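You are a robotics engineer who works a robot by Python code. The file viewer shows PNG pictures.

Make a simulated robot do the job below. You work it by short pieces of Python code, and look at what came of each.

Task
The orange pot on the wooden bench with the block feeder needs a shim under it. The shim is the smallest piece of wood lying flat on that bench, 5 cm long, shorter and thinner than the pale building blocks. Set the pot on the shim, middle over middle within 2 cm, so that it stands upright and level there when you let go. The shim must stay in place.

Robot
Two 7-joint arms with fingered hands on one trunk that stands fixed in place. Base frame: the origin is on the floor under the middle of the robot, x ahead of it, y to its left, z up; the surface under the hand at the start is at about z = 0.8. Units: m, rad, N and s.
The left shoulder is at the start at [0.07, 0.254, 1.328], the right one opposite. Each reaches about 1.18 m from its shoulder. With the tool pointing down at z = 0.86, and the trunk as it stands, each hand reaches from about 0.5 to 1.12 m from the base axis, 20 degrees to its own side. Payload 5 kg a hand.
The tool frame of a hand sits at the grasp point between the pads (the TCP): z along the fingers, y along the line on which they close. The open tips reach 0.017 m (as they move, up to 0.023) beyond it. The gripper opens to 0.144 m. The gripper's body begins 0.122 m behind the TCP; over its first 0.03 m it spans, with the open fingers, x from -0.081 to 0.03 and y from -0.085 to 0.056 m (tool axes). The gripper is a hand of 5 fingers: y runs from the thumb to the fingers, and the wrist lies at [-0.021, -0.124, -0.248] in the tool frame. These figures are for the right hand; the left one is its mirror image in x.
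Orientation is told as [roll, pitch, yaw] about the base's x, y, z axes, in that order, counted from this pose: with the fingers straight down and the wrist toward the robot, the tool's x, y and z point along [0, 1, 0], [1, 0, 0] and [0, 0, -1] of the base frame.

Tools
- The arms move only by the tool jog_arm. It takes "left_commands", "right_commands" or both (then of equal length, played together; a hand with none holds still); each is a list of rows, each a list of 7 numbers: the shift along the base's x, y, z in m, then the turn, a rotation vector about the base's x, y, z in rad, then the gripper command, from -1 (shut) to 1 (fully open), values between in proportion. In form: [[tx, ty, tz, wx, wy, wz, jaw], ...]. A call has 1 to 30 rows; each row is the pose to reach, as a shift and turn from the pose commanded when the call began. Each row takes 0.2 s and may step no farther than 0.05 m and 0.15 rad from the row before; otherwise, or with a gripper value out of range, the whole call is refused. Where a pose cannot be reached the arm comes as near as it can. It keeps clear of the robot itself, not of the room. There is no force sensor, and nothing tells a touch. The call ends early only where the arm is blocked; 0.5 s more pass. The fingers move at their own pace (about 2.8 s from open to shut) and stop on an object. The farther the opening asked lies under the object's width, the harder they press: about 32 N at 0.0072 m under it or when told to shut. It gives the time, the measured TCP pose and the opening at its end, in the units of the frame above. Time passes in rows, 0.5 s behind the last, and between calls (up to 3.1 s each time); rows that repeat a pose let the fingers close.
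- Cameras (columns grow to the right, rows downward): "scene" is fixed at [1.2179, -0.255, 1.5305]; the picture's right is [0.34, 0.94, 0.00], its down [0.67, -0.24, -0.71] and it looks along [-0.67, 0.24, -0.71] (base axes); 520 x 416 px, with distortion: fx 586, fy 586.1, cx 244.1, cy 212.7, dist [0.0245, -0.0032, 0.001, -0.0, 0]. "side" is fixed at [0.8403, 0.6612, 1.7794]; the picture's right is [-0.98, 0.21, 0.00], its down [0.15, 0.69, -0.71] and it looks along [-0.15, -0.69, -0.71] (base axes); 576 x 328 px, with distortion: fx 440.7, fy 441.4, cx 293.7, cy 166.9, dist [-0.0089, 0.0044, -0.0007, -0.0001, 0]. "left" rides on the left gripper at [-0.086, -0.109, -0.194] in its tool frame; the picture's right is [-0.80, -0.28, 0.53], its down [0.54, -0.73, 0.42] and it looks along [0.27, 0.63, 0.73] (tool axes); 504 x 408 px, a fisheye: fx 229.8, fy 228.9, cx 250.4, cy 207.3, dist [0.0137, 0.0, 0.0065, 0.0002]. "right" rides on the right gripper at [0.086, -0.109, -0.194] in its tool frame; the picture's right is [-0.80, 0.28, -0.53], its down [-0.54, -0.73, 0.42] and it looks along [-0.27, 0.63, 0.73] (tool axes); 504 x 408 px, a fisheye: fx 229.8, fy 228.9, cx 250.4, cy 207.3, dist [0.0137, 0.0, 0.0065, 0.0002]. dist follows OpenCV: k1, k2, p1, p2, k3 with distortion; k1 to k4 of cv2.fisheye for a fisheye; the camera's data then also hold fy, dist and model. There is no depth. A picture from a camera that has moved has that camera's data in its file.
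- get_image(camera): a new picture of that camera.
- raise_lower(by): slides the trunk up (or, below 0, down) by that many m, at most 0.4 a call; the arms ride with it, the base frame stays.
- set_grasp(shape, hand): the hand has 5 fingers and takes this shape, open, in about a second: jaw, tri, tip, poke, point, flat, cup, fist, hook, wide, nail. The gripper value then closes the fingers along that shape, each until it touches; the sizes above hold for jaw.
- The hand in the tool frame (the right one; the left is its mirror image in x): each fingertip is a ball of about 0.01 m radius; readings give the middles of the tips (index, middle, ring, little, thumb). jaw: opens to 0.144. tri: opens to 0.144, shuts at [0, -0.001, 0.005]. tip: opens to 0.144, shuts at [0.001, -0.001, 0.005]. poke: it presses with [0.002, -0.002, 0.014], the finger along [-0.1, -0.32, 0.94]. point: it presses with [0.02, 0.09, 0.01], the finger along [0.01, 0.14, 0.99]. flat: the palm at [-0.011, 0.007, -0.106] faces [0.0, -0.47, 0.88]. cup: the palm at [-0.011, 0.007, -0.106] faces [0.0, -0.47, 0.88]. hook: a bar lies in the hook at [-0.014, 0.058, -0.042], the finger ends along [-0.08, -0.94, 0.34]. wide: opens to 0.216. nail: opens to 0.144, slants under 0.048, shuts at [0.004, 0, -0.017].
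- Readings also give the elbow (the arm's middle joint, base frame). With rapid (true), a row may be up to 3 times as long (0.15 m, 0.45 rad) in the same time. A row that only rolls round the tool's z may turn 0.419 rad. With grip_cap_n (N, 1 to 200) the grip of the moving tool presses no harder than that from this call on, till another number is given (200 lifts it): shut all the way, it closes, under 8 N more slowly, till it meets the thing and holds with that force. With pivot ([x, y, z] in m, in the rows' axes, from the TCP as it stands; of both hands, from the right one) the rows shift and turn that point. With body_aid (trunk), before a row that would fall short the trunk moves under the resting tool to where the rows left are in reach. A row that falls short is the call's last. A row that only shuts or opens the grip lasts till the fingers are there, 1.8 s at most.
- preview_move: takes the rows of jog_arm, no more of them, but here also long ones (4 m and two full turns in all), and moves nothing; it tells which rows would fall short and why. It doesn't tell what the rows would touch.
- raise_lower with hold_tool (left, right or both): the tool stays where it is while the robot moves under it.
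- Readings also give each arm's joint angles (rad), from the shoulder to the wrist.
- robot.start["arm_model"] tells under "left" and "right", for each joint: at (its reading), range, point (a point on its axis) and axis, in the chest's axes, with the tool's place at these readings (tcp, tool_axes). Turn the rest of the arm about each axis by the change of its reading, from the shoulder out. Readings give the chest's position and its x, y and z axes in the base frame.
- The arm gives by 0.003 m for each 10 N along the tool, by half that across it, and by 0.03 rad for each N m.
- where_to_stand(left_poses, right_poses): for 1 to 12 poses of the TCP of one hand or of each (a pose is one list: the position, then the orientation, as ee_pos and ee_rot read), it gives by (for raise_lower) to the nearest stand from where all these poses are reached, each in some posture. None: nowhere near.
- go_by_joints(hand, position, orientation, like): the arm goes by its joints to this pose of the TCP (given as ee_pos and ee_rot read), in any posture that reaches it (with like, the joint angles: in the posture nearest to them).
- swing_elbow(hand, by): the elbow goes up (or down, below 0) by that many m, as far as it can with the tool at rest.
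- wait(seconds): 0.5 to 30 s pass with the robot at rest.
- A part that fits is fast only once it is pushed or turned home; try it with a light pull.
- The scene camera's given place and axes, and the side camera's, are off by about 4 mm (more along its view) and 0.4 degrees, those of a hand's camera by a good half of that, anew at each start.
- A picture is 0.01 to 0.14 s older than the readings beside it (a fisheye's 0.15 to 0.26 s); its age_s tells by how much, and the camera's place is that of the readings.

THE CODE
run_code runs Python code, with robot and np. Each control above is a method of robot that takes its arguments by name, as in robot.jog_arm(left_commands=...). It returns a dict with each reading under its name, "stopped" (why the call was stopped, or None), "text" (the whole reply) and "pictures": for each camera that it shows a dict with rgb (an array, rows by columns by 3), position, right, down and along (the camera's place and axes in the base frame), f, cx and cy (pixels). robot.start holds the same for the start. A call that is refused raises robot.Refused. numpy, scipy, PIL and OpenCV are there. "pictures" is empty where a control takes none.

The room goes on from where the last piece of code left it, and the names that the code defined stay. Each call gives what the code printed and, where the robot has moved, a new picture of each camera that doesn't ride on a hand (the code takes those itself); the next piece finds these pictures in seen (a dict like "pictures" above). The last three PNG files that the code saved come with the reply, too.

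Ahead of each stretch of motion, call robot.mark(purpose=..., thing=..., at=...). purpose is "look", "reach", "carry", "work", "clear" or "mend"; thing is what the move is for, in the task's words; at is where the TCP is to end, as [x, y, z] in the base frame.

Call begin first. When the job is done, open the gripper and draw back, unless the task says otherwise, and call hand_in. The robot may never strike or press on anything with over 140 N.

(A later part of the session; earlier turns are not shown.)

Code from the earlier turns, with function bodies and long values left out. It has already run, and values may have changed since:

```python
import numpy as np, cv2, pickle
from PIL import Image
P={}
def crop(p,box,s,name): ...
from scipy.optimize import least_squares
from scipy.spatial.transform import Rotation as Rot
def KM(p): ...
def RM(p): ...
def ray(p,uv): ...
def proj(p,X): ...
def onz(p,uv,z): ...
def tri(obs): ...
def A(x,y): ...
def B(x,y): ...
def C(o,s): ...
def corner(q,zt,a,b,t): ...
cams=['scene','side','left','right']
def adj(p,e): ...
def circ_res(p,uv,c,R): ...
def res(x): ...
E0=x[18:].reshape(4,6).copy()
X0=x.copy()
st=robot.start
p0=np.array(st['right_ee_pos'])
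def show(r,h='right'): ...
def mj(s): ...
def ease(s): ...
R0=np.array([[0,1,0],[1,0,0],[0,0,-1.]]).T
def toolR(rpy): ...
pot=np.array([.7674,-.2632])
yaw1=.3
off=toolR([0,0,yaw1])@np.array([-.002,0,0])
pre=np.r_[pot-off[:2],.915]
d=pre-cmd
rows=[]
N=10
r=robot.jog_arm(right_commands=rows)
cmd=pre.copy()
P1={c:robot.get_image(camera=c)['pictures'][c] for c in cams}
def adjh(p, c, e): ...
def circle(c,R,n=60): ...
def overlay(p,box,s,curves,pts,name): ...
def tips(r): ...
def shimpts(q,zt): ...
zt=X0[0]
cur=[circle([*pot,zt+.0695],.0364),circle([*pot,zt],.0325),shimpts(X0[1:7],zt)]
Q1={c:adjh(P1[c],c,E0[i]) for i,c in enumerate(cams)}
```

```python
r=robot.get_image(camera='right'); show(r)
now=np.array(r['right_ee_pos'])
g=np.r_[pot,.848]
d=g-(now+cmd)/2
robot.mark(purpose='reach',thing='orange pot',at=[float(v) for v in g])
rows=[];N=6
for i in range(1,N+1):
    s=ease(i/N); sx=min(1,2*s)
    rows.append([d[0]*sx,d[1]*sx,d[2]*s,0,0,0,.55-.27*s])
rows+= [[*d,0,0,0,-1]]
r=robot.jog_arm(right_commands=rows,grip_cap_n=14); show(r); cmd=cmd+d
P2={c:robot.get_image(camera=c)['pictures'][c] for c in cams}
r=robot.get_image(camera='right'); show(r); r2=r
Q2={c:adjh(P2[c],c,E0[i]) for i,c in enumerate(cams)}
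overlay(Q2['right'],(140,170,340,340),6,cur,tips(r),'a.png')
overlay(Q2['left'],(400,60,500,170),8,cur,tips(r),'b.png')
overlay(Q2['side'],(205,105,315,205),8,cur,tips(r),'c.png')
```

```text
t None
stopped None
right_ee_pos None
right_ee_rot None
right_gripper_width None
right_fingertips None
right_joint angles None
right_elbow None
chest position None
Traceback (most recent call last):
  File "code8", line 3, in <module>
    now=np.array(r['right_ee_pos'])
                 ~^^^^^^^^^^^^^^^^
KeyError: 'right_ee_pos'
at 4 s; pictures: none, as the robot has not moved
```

```python
now=np.array([0.767, -0.2602, 0.917])
g=np.r_[pot,.848]
d=g-now
robot.mark(purpose='reach',thing='orange pot',at=[float(v) for v in g])
rows=[];N=6
for i in range(1,N+1):
    s=ease(i/N); sx=min(1,2*s)
    rows.append([d[0]*sx,d[1]*sx,d[2]*s,0,0,0,.55-.27*s])
rows+= [[*d,0,0,0,-1]]
r=robot.jog_arm(right_commands=rows,grip_cap_n=14); show(r); cmd=g.copy(); r2=r
P2={c:robot.get_image(camera=c)['pictures'][c] for c in cams}
Q2={c:adjh(P2[c],c,E0[i]) for i,c in enumerate(cams)}
overlay(Q2['right'],(140,170,340,340),6,cur,tips(r),'a.png')
overlay(Q2['left'],(400,60,500,170),8,cur,tips(r),'b.png')
overlay(Q2['side'],(205,105,315,205),8,cur,tips(r),'c.png')
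```

```text
t 7.4
stopped None
right_ee_pos [0.7663, -0.2639, 0.8481]
right_ee_rot [0.0, -0.001, 0.301]
right_gripper_width 0.0619
right_fingertips [[0.0125, 0.0402, 0.0054], [-0.012, 0.0391, 0.0049], [-0.0346, -0.0105, -0.0803], [-0.0518, -0.0121, -0.0898], [-0.0005, -0.045, 0.004]]
right_joint angles [0.757, 0.86, -0.97, 1.766, -2.377, 1.018, -2.618]
right_elbow [0.3094, -0.5915, 1.1051]
chest position [0.0065, -0.0003, 1.3275]
at 7 s; pictures: scene, side, a.png, b.png, c.png
```

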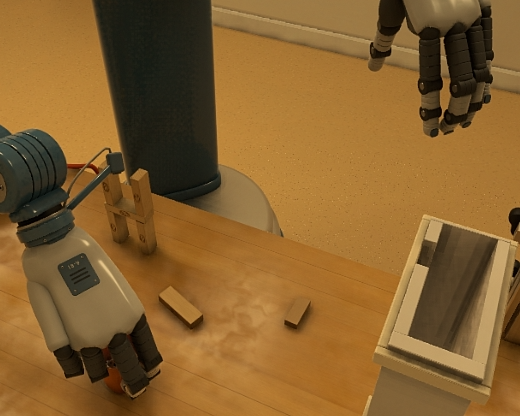

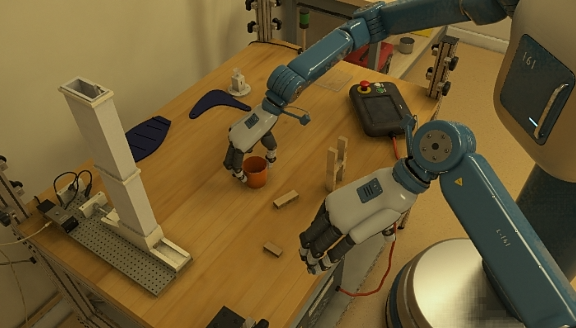

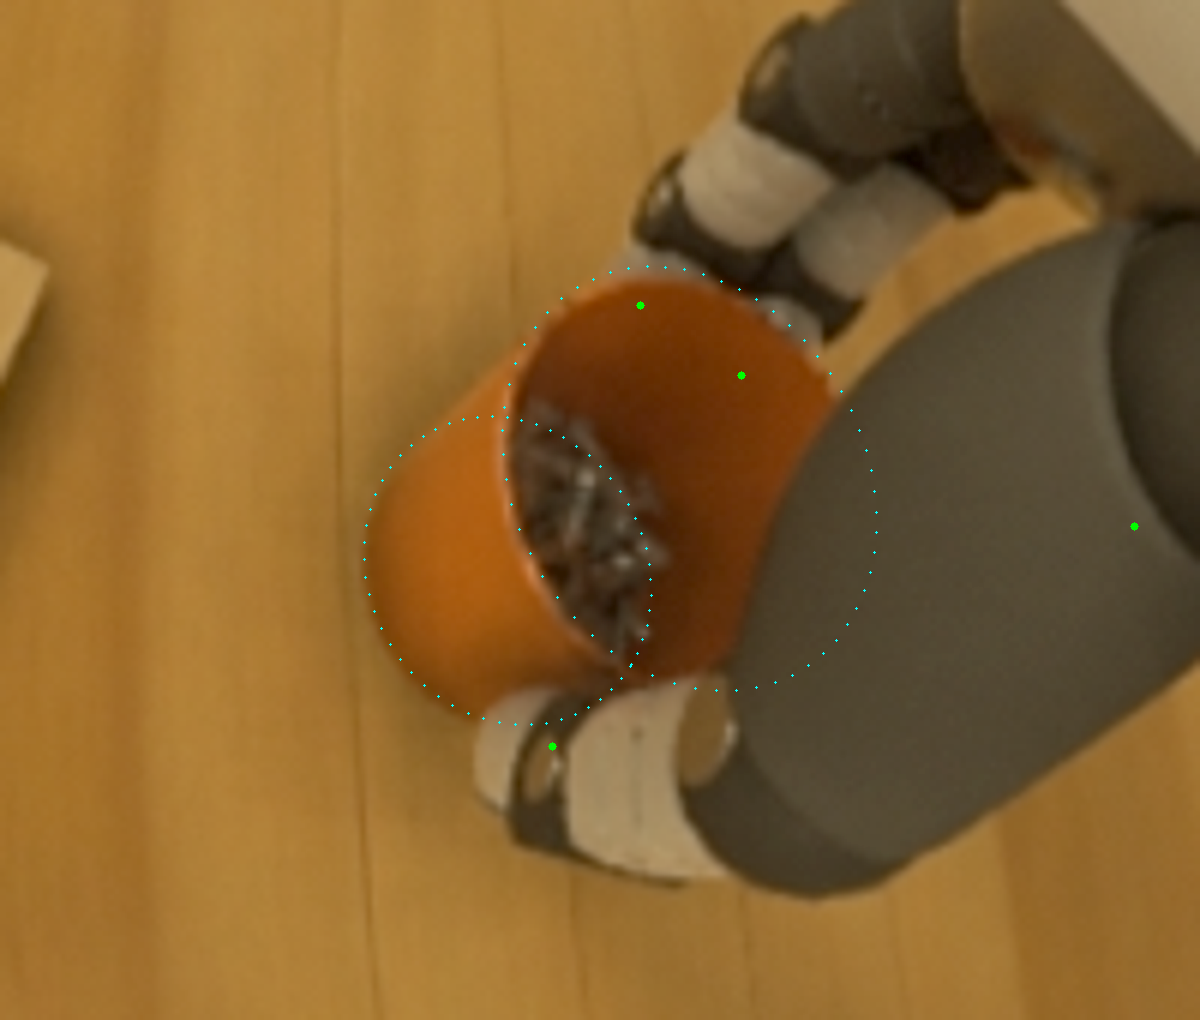

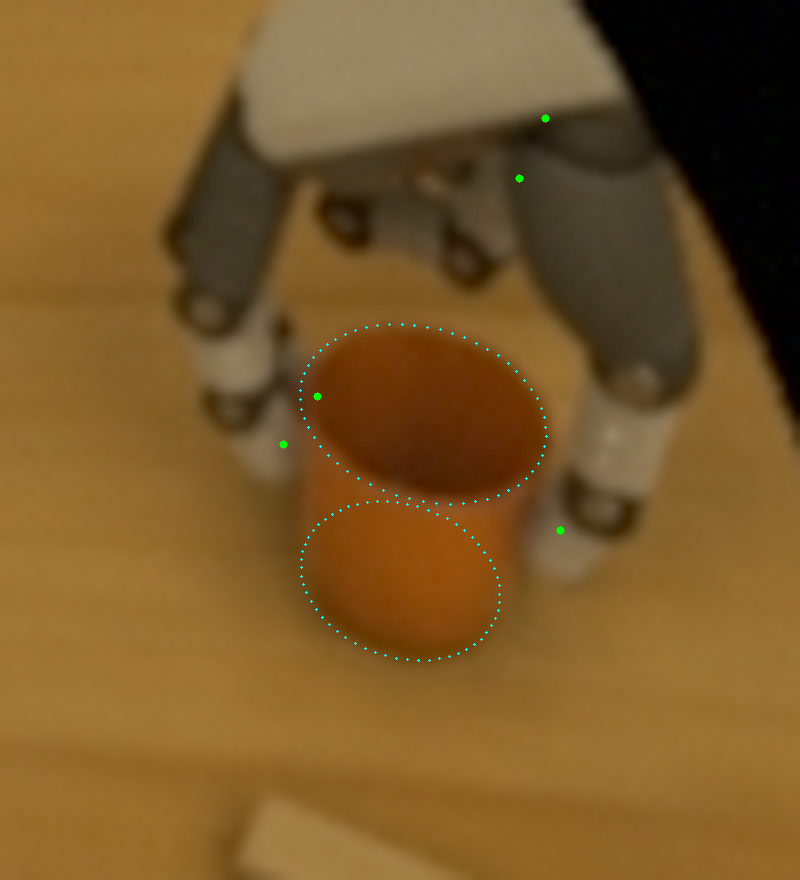

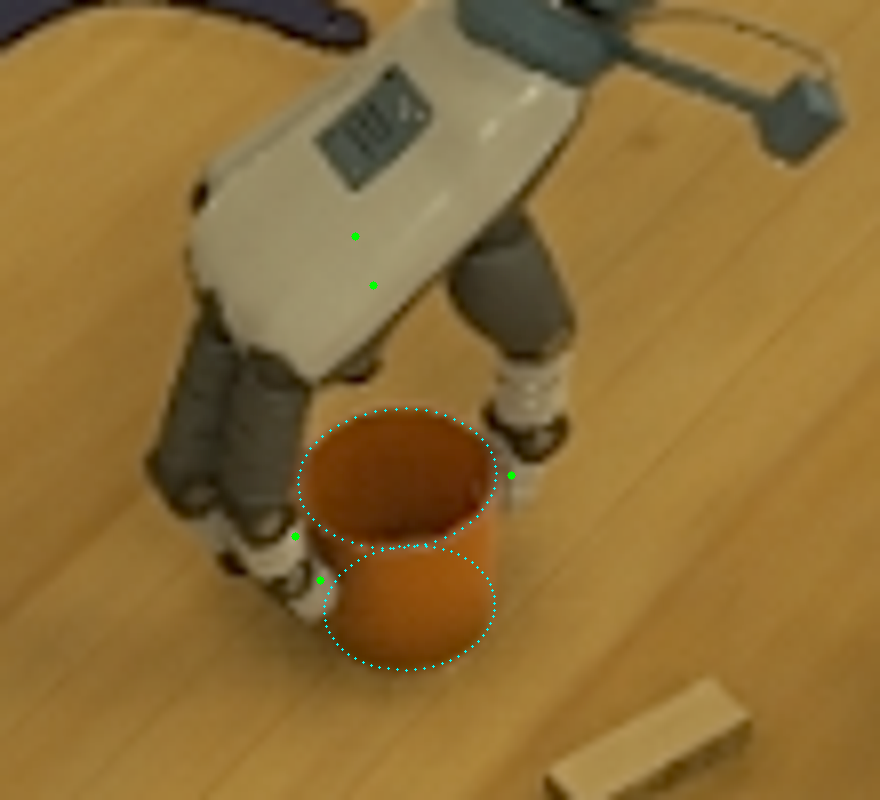

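```python
shim=X0[1:3].copy()
yaw2=.45
hold=np.array([0,-.001,0])  # pot axis in the tool frame
hov=np.r_[shim-(toolR([0,0,yaw2])@hold)[:2],.848+.0114+.025]
now=np.array(r2['right_ee_pos']); d=hov-now
robot.mark(purpose='carry',thing='orange pot',at=[float(v) for v in hov])
rows=[];N=18
for i in range(1,N+1):
    u=i/N
    s=ease(np.clip((u-.14)/.80,0,1))
    z=.062*ease(min(1,u/.34))-(.062-d[2])*ease(np.clip((u-.66)/.34,0,1))
    rows.append([d[0]*s,d[1]*s,z,0,0,(yaw2-yaw1)*s,-1])
r=robot.jog_arm(right_commands=rows); show(r); r3=r
P3={c:robot.get_image(camera=c)['pictures'][c] for c in cams}
Q3={c:adjh(P3[c],c,E0[i]) for i,c in enumerate(cams)}
pc=np.array(r['right_ee_pos'])+toolR(r['right_ee_rot'])@hold; zb=pc[2]-(.8481-zt)
cur3=[circle([*pc[:2],zb+.0695],.0364),circle([*pc[:2],zb],.0325),shimpts(X0[1:7],zt)]
overlay(Q3['right'],(140,170,340,340),6,cur3,[],'a.png')
overlay(Q3['left'],(325,110,435,220),9,cur3,[],'b.png')
overlay(Q3['side'],(230,185,320,275),10,cur3,[],'c.png')
```

```text
t 12.0
stopped None
right_ee_pos [0.7624, -0.0023, 0.8831]
right_ee_rot [0.0, 0.0, 0.453]
right_gripper_width 0.0576
right_fingertips [[0.0129, 0.0397, 0.0061], [-0.0111, 0.0363, 0.0064], [-0.0358, -0.0059, -0.0932], [-0.053, -0.0079, -0.1006], [0.0018, -0.0441, 0.004]]
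right_joint angles [0.894, 0.461, -1.091, 1.724, -2.524, 1.232, -2.513]
right_elbow [0.4188, -0.4324, 1.0671]
chest position [0.0076, 0.0001, 1.328]
at 12 s; pictures: scene, side, a.png, b.png, c.png
```

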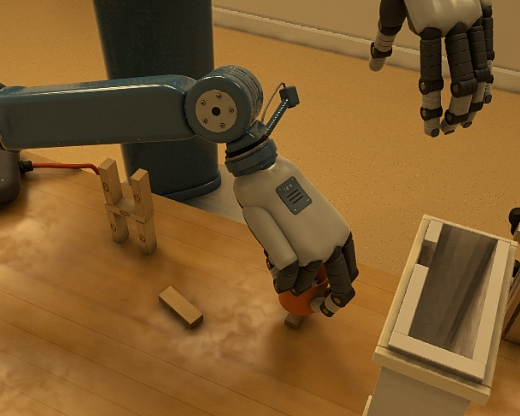

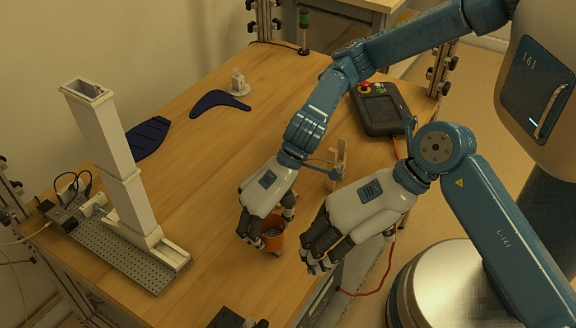

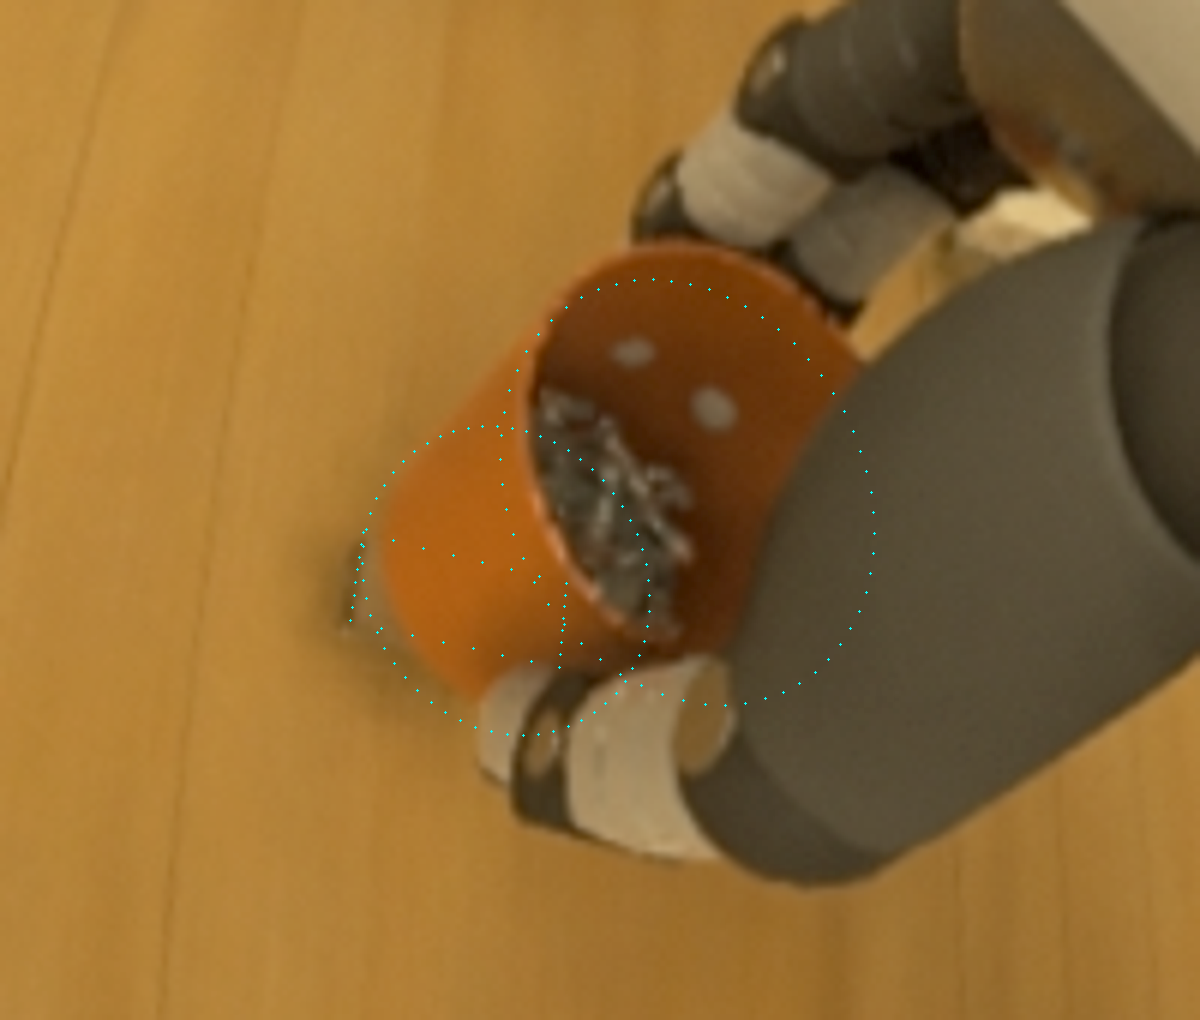

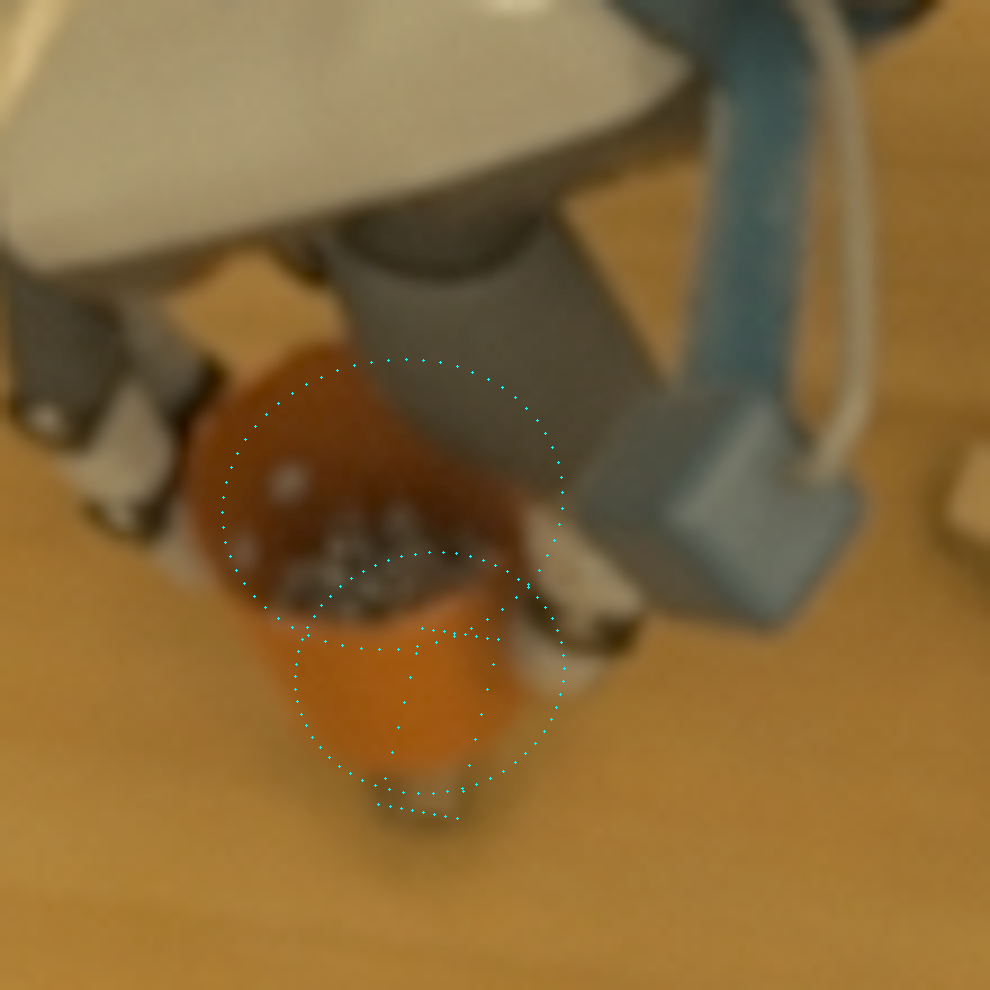

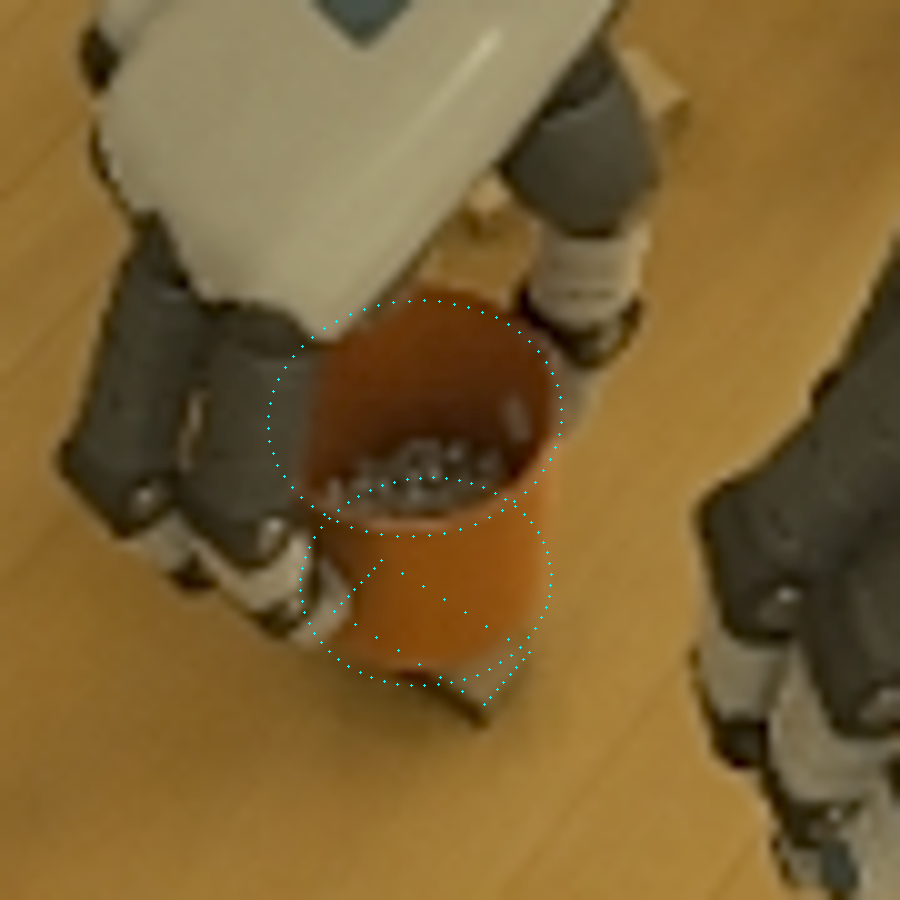

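```python
P3={c:robot.get_image(camera=c)['pictures'][c] for c in cams}
Q3={c:adjh(P3[c],c,E0[i]) for i,c in enumerate(cams)}
print(P3['right']['position'])
overlay(Q3['right'],(185,195,305,305),9,[],[],'a.png')
overlay(Q3['left'],(335,138,405,208),14,[],[],'b.png')
overlay(Q3['scene'],(265,255,345,335),12,[],[],'c.png')
```

```text
[0.627  0.0279 1.0771]
at 12 s; pictures: a.png, b.png, c.png
```

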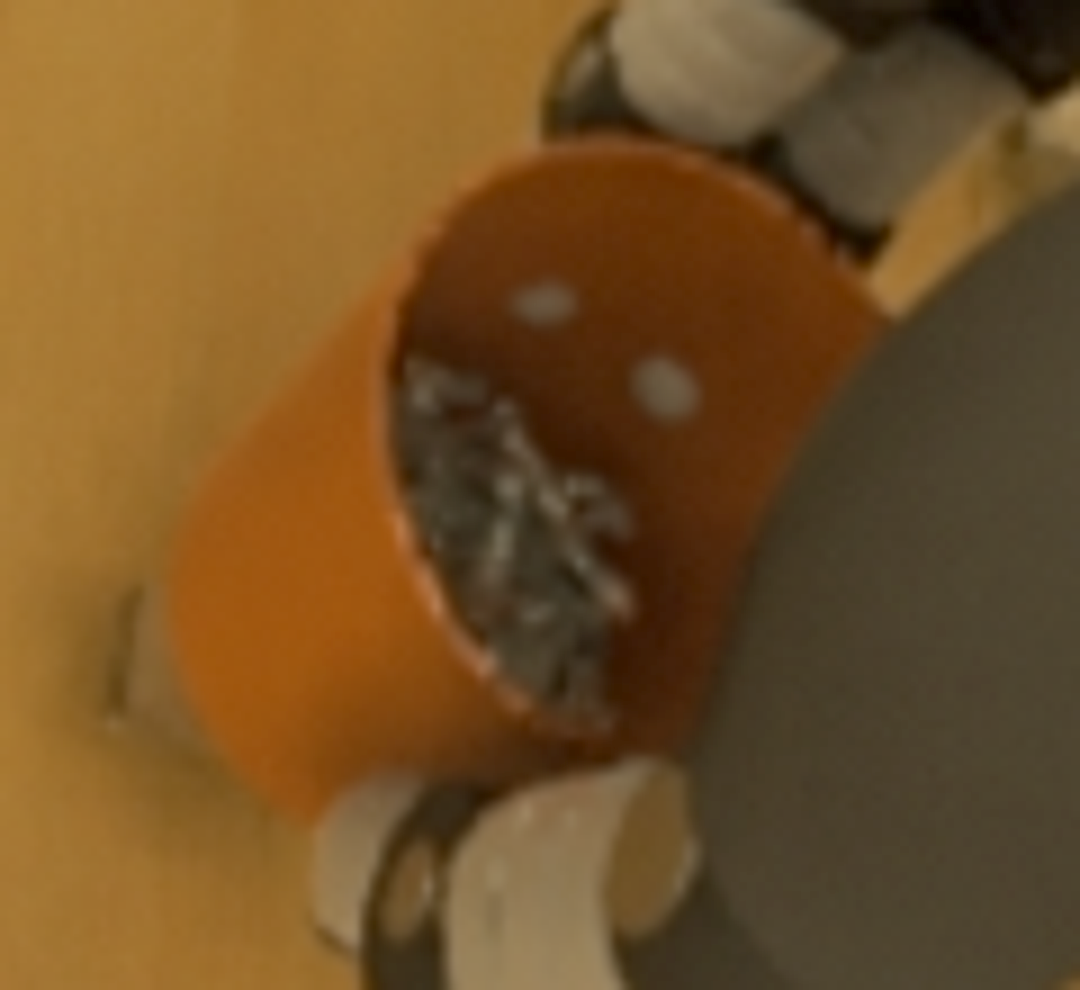

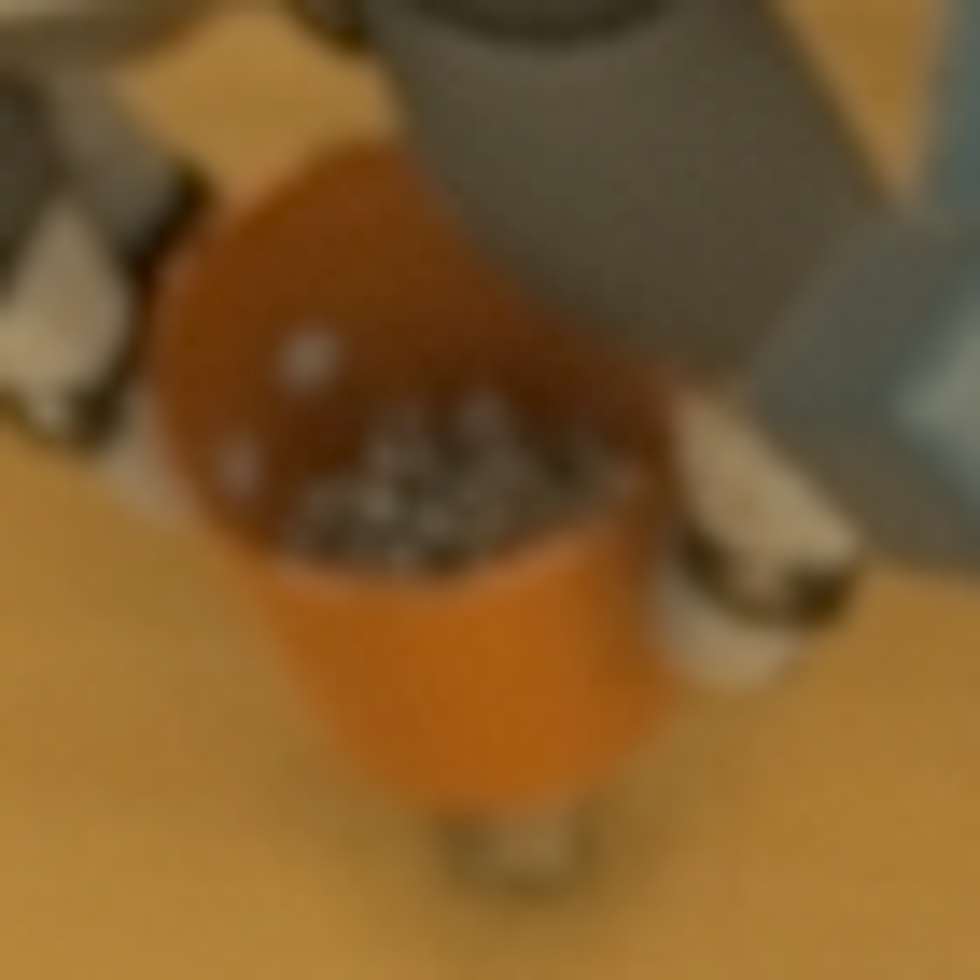

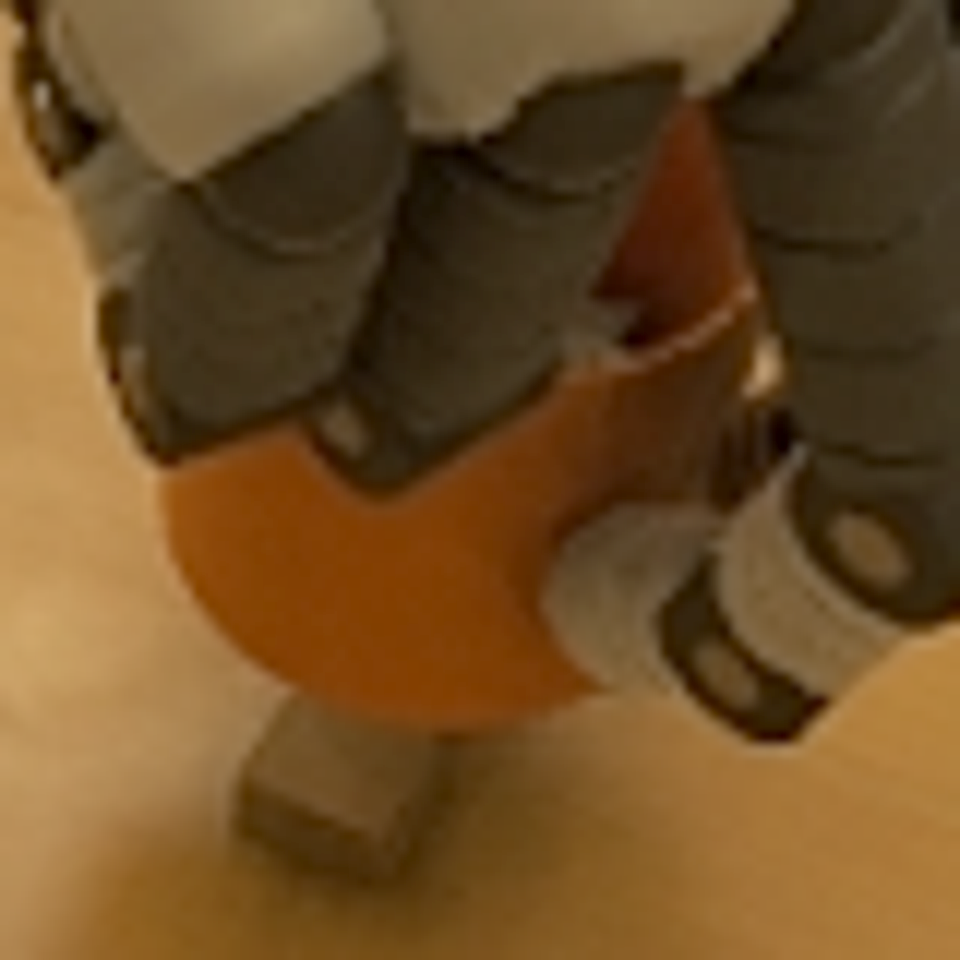

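```python
r_=C((185,195),9); l_=C((335,138),14); s_=C((265,255),12); d_=C((230,185),10)
rim3={'right':[r_(*a) for a in [(610,136),(520,155),(440,215),(395,300),(380,400),(395,520),(435,605),(485,668),(545,725),(700,152),(790,208),(870,295)]],
'left':[l_(*a) for a in [(360,138),(260,190),(175,270),(152,370),(195,500),(290,575),(430,595),(560,545),(650,470)]],
'scene':[s_(*a) for a in [(590,368),(650,360),(700,335),(750,295)]],
'side':[d_(*a) for a in [(430,285),(490,298),(545,350),(562,410),(530,475),(470,515),(410,527),(340,515),(375,315)]]}
bot3={'right':[r_(*a) for a in [(185,515),(165,590),(180,670),(225,755),(290,818)]],
'left':[l_(*a) for a in [(345,750),(410,800),(490,820),(570,800),(650,740)]],
'scene':[s_(*a) for a in [(162,510),(190,590),(250,660),(340,715),(440,735),(530,718),(590,692)]],
'side':[d_(*a) for a in [(350,655),(410,670),(470,655),(525,610)]]}
def potcurves(q,n=360,e=None):
    b=np.array(q[:3]); Rm=Rot.from_rotvec([q[3],q[4],0]).as_matrix()
    a=np.linspace(0,2*np.pi,n); U=np.c_[np.cos(a),np.sin(a),0*a]
    k=np.ones(n) if e is None else 1+e[0]*np.cos(2*a)+e[1]*np.sin(2*a)
    return b+(U*.0364*k[:,None]+[0,0,.0695])@Rm.T, b+(U*.0325)@Rm.T
def dist_curve(p,cu,uv):
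    y=proj(p,cu); out=[]
    for u in uv:
        i=min(np.argmin(((y-u)**2).sum(1)),len(y)-2); t=y[i+1]-y[i]; t/=np.linalg.norm(t); e=u-y[i]; out.append(e[0]*t[1]-e[1]*t[0])
    return np.array(out)
def fitpot(Q,rim,bot,q0,ell=False):
    def f(q):
        T,Bm=potcurves(q,e=q[5:7] if ell else None); r=[]
        for c in rim: r+=list(dist_curve(Q[c],T,rim[c]))
        for c in bot: r+=list(dist_curve(Q[c],Bm,bot[c]))
        return np.array(r)
    S=least_squares(f,np.r_[q0,[0,0]] if ell else q0,x_scale=[.001]*3+[.02]*(4 if ell else 2),diff_step=None)
    print(S.x,'rms',np.sqrt(np.mean(S.fun**2)),'sd',.6*np.sqrt(np.diag(np.linalg.inv(S.jac.T@S.jac)))); return S
S3=fitpot(Q3,rim3,bot3,np.r_[pc[:2],zb,0,0]); print(np.round(S3.fun,1))
S3e=fitpot(Q3,rim3,bot3,np.r_[pc[:2],zb,0,0],True)
print('nominal',pc[:2],zb)
cu=list(potcurves(S3.x,60))+[shimpts(X0[1:7],zt)]
overlay(Q3['right'],(185,195,305,305),9,cu,[],'a.png')
overlay(Q3['left'],(335,138,405,208),14,cu,[],'b.png')
overlay(Q3['scene'],(265,255,345,335),12,cu,[],'c.png')
```

```text
[ 0.763  -0.0015  0.8415 -0.0275 -0.005 ] rms 0.5955761948326707 sd [0.0003 0.0004 0.0003 0.0068 0.0048]
[ 0.1  0.5  0.7  0.8  0.6 -0.2 -0.2 -0.  -0.3 -0.2  0.4  0.7 -0.3 -0.4
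 -1.5 -1.2 -1.  -0.9 -0.4  0.6  0.6  0.8  0.1  0.1  0.1 -0.  -0.3 -0.
 -0.3 -0.  -0.  -0.1 -0.1  2.5  0.7 -0.2 -0.  -0.1 -0.4 -0.1 -0.4 -0.7
 -0.1  0.8  0.   0.2  0.1 -0.4 -0.4  0.3  0.5  0.   0.1  0.5  0.6]
[ 0.763  -0.0016  0.8415 -0.0317 -0.0056  0.0014  0.0123] rms 0.5808135122756544 sd [0.0004 0.0004 0.0003 0.0075 0.0053 0.0068 0.0078]
nominal [ 0.7615 -0.0027] 0.8317555143559922
at 12 s; pictures: a.png, b.png, c.png
```

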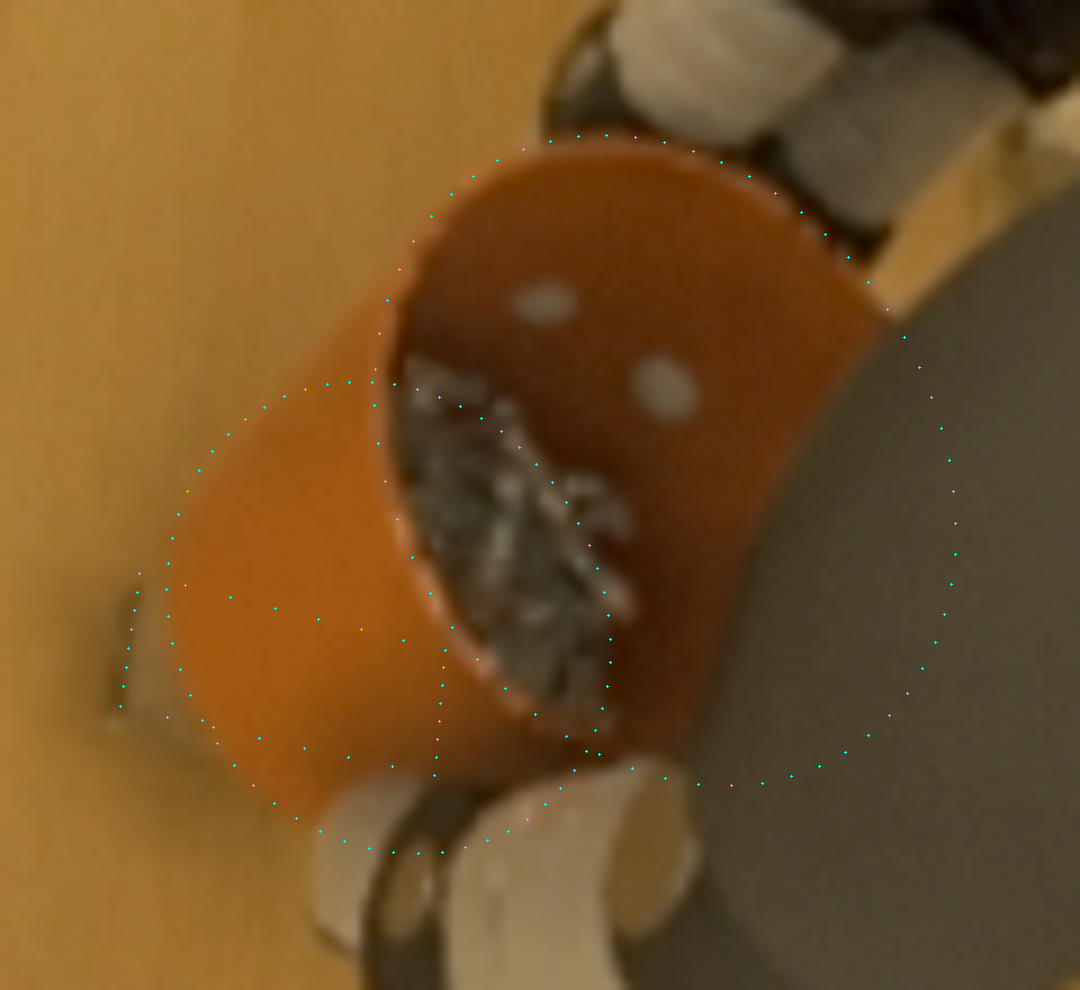

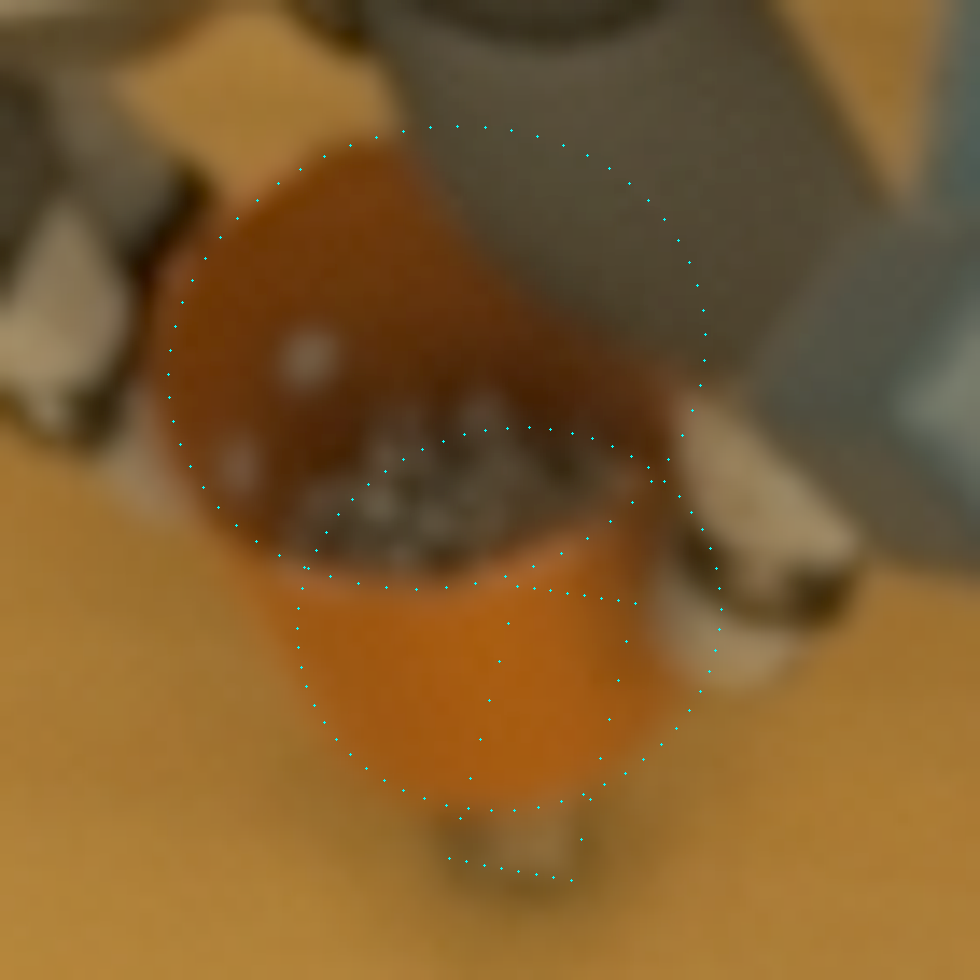

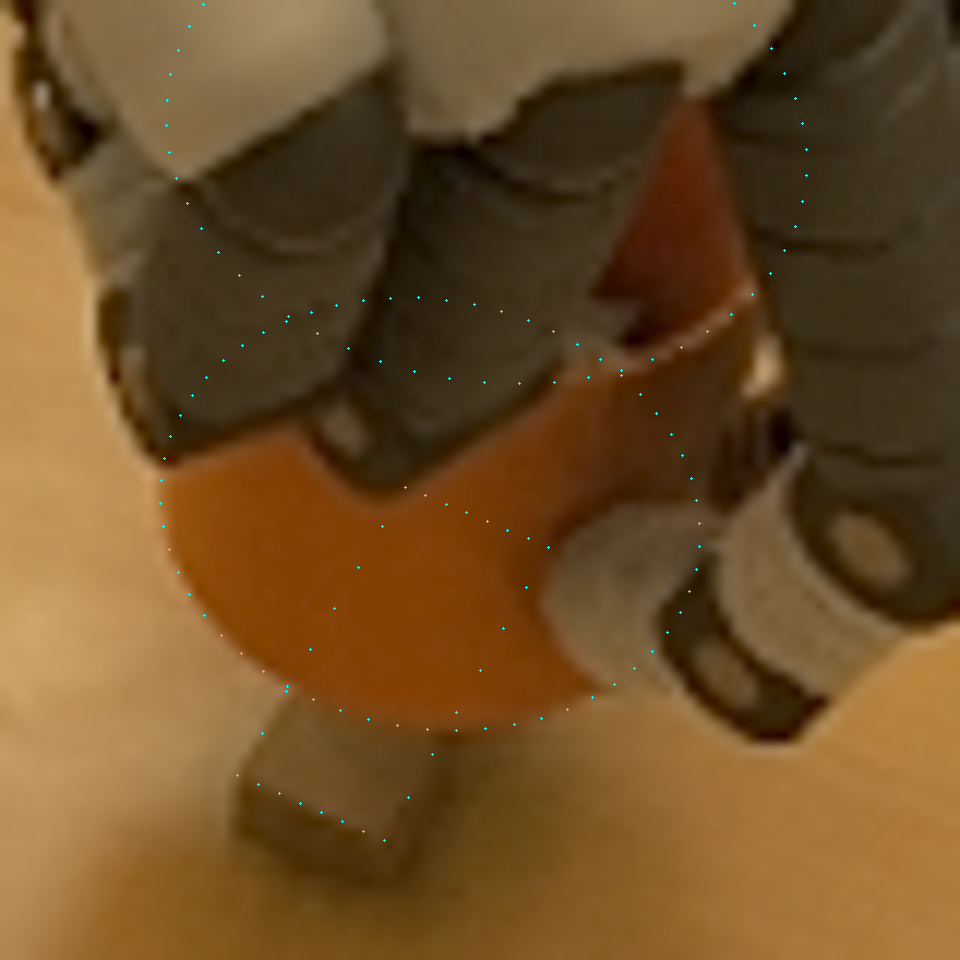

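```python
base=S3.x[:3]; now=np.array(r3['right_ee_pos'])
d=np.r_[shim,zt+.0114]-base+np.array([-.0002,0,-.0003])
w=np.array([.022,.004,0])
robot.mark(purpose='carry',thing='orange pot',at=[float(v) for v in now+d])
rows=[]
for s in [.12,.34,.58,.77,.89,.96,1.0]:
    sx=min(1,s*1.7)
    rows.append([d[0]*sx,d[1]*sx,d[2]*s,*(w*sx),-1])
r=robot.jog_arm(right_commands=rows,pivot=[float(v) for v in base-now]); show(r); r4=r
P4={c:robot.get_image(camera=c)['pictures'][c] for c in cams}
Q4={c:adjh(P4[c],c,E0[i]) for i,c in enumerate(cams)}
goal=np.r_[shim,zt+.0114,0,0]
cu=list(potcurves(goal,60))+[shimpts(X0[1:7],zt)]
overlay(Q4['right'],(185,195,305,305),9,cu,[],'a.png')
overlay(Q4['side'],(240,205,305,270),14,cu,[],'b.png')
overlay(Q4['scene'],(260,265,340,345),12,cu,[],'c.png')
```

```text
t 13.8
stopped None
right_ee_pos [0.7597, -0.0032, 0.8514]
right_ee_rot [0.02, -0.006, 0.454]
right_gripper_width 0.0576
right_fingertips [[0.0129, 0.0397, 0.0061], [-0.0111, 0.0363, 0.0064], [-0.0358, -0.0059, -0.0932], [-0.053, -0.0079, -0.1006], [0.0018, -0.0441, 0.004]]
right_joint angles [0.846, 0.466, -1.091, 1.7, -2.545, 1.168, -2.522]
right_elbow [0.4029, -0.4359, 1.0544]
chest position [0.0074, 0.0001, 1.3281]
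at 14 s; pictures: scene, side, a.png, b.png, c.png
```

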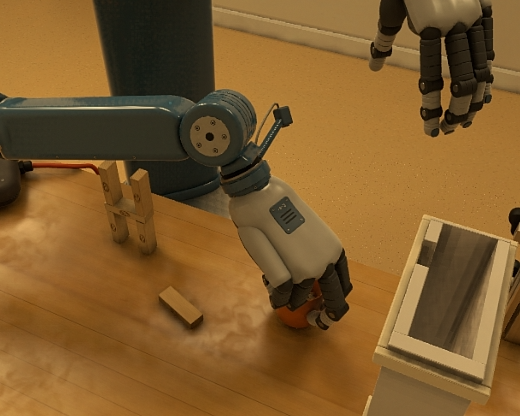

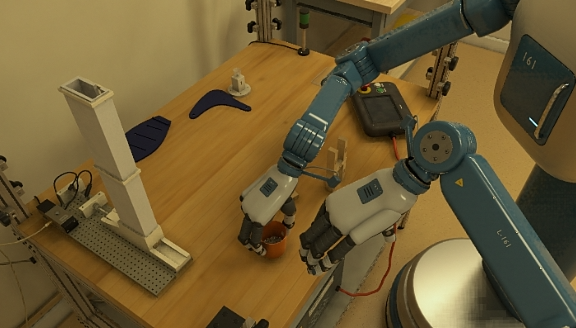

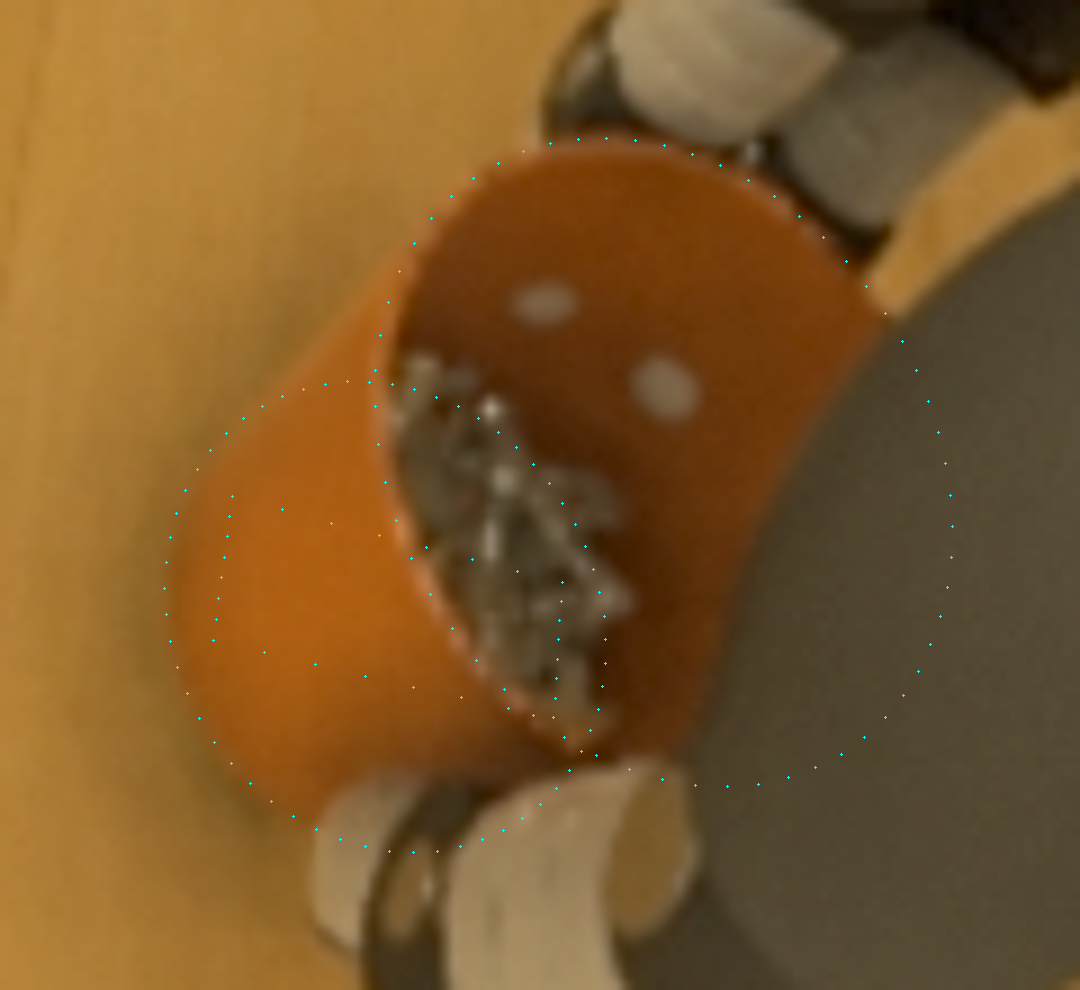

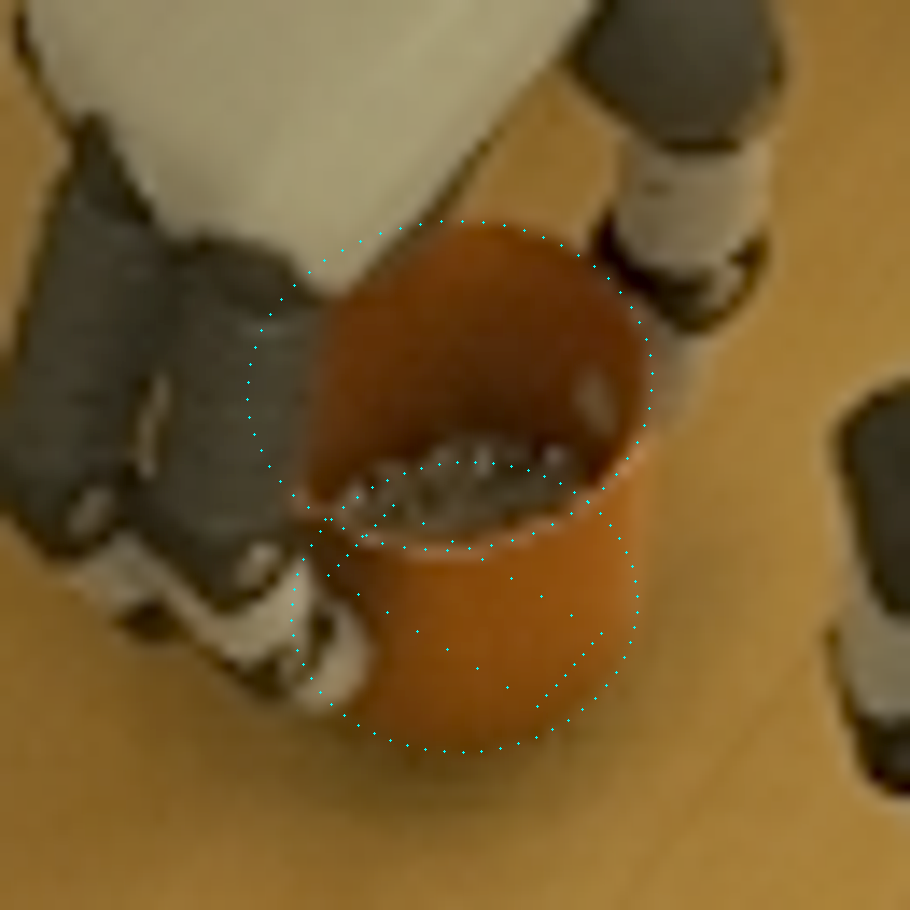

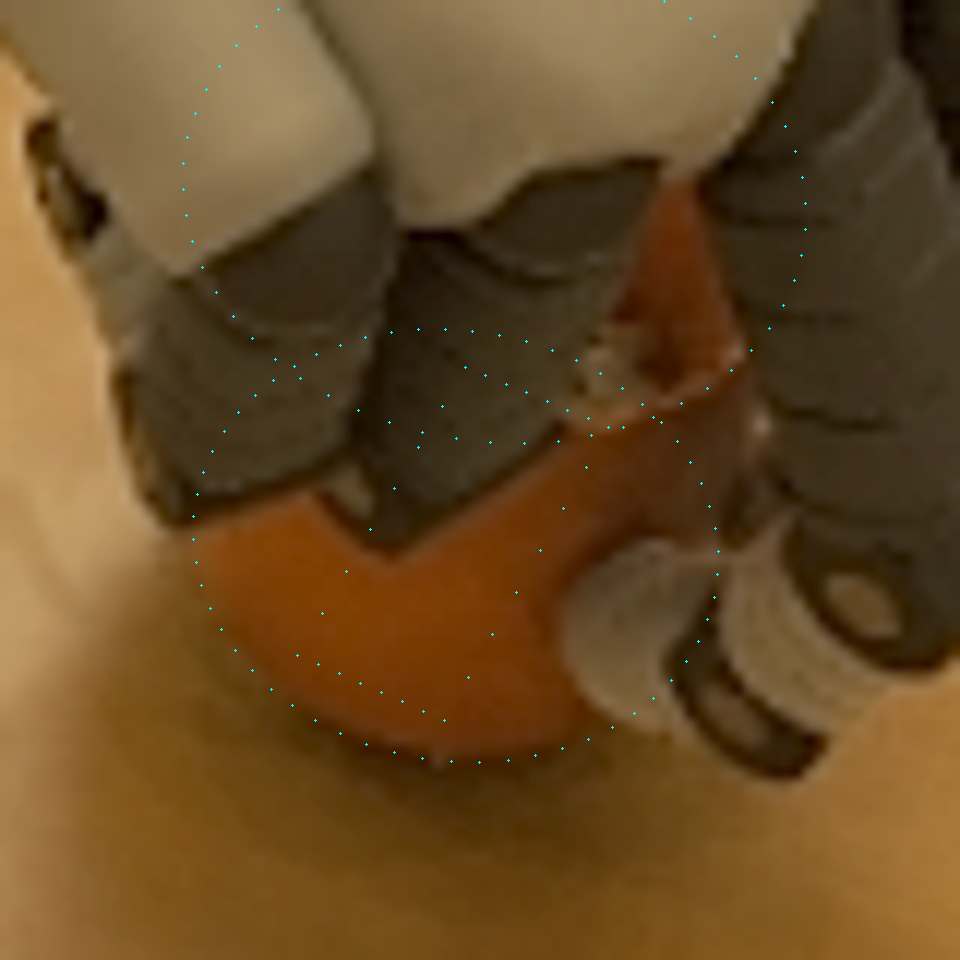

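```python
robot.mark(purpose='clear',thing='orange pot',at=[float(v) for v in r4['right_ee_pos']])
rows=[[0,0,0,0,0,0,j] for j in (-.1,.05,.25,.45)]
r=robot.jog_arm(right_commands=rows); show(r); r5=r
P5={c:robot.get_image(camera=c)['pictures'][c] for c in cams}
Q5={c:adjh(P5[c],c,E0[i]) for i,c in enumerate(cams)}
overlay(Q5['right'],(175,175,315,325),7,cu,tips(r),'a.png')
overlay(Q5['side'],(235,205,305,270),14,cu,tips(r),'b.png')
overlay(Q5['left'],(325,130,425,220),10,cu,tips(r),'c.png')
```

```text
t 16.4
stopped None
right_ee_pos [0.76, -0.0046, 0.8488]
right_ee_rot [0.02, -0.006, 0.454]
right_gripper_width 0.1055
right_fingertips [[0.0125, 0.0616, 0.0058], [-0.0113, 0.0618, 0.006], [-0.0366, -0.0098, -0.0791], [-0.0509, -0.012, -0.087], [-0.0004, -0.0635, 0.0056]]
right_joint angles [0.846, 0.466, -1.091, 1.698, -2.545, 1.168, -2.52]
right_elbow [0.4028, -0.4356, 1.054]
chest position [0.0074, 0.0001, 1.3281]
at 16 s; pictures: scene, side, a.png, b.png, c.png
```

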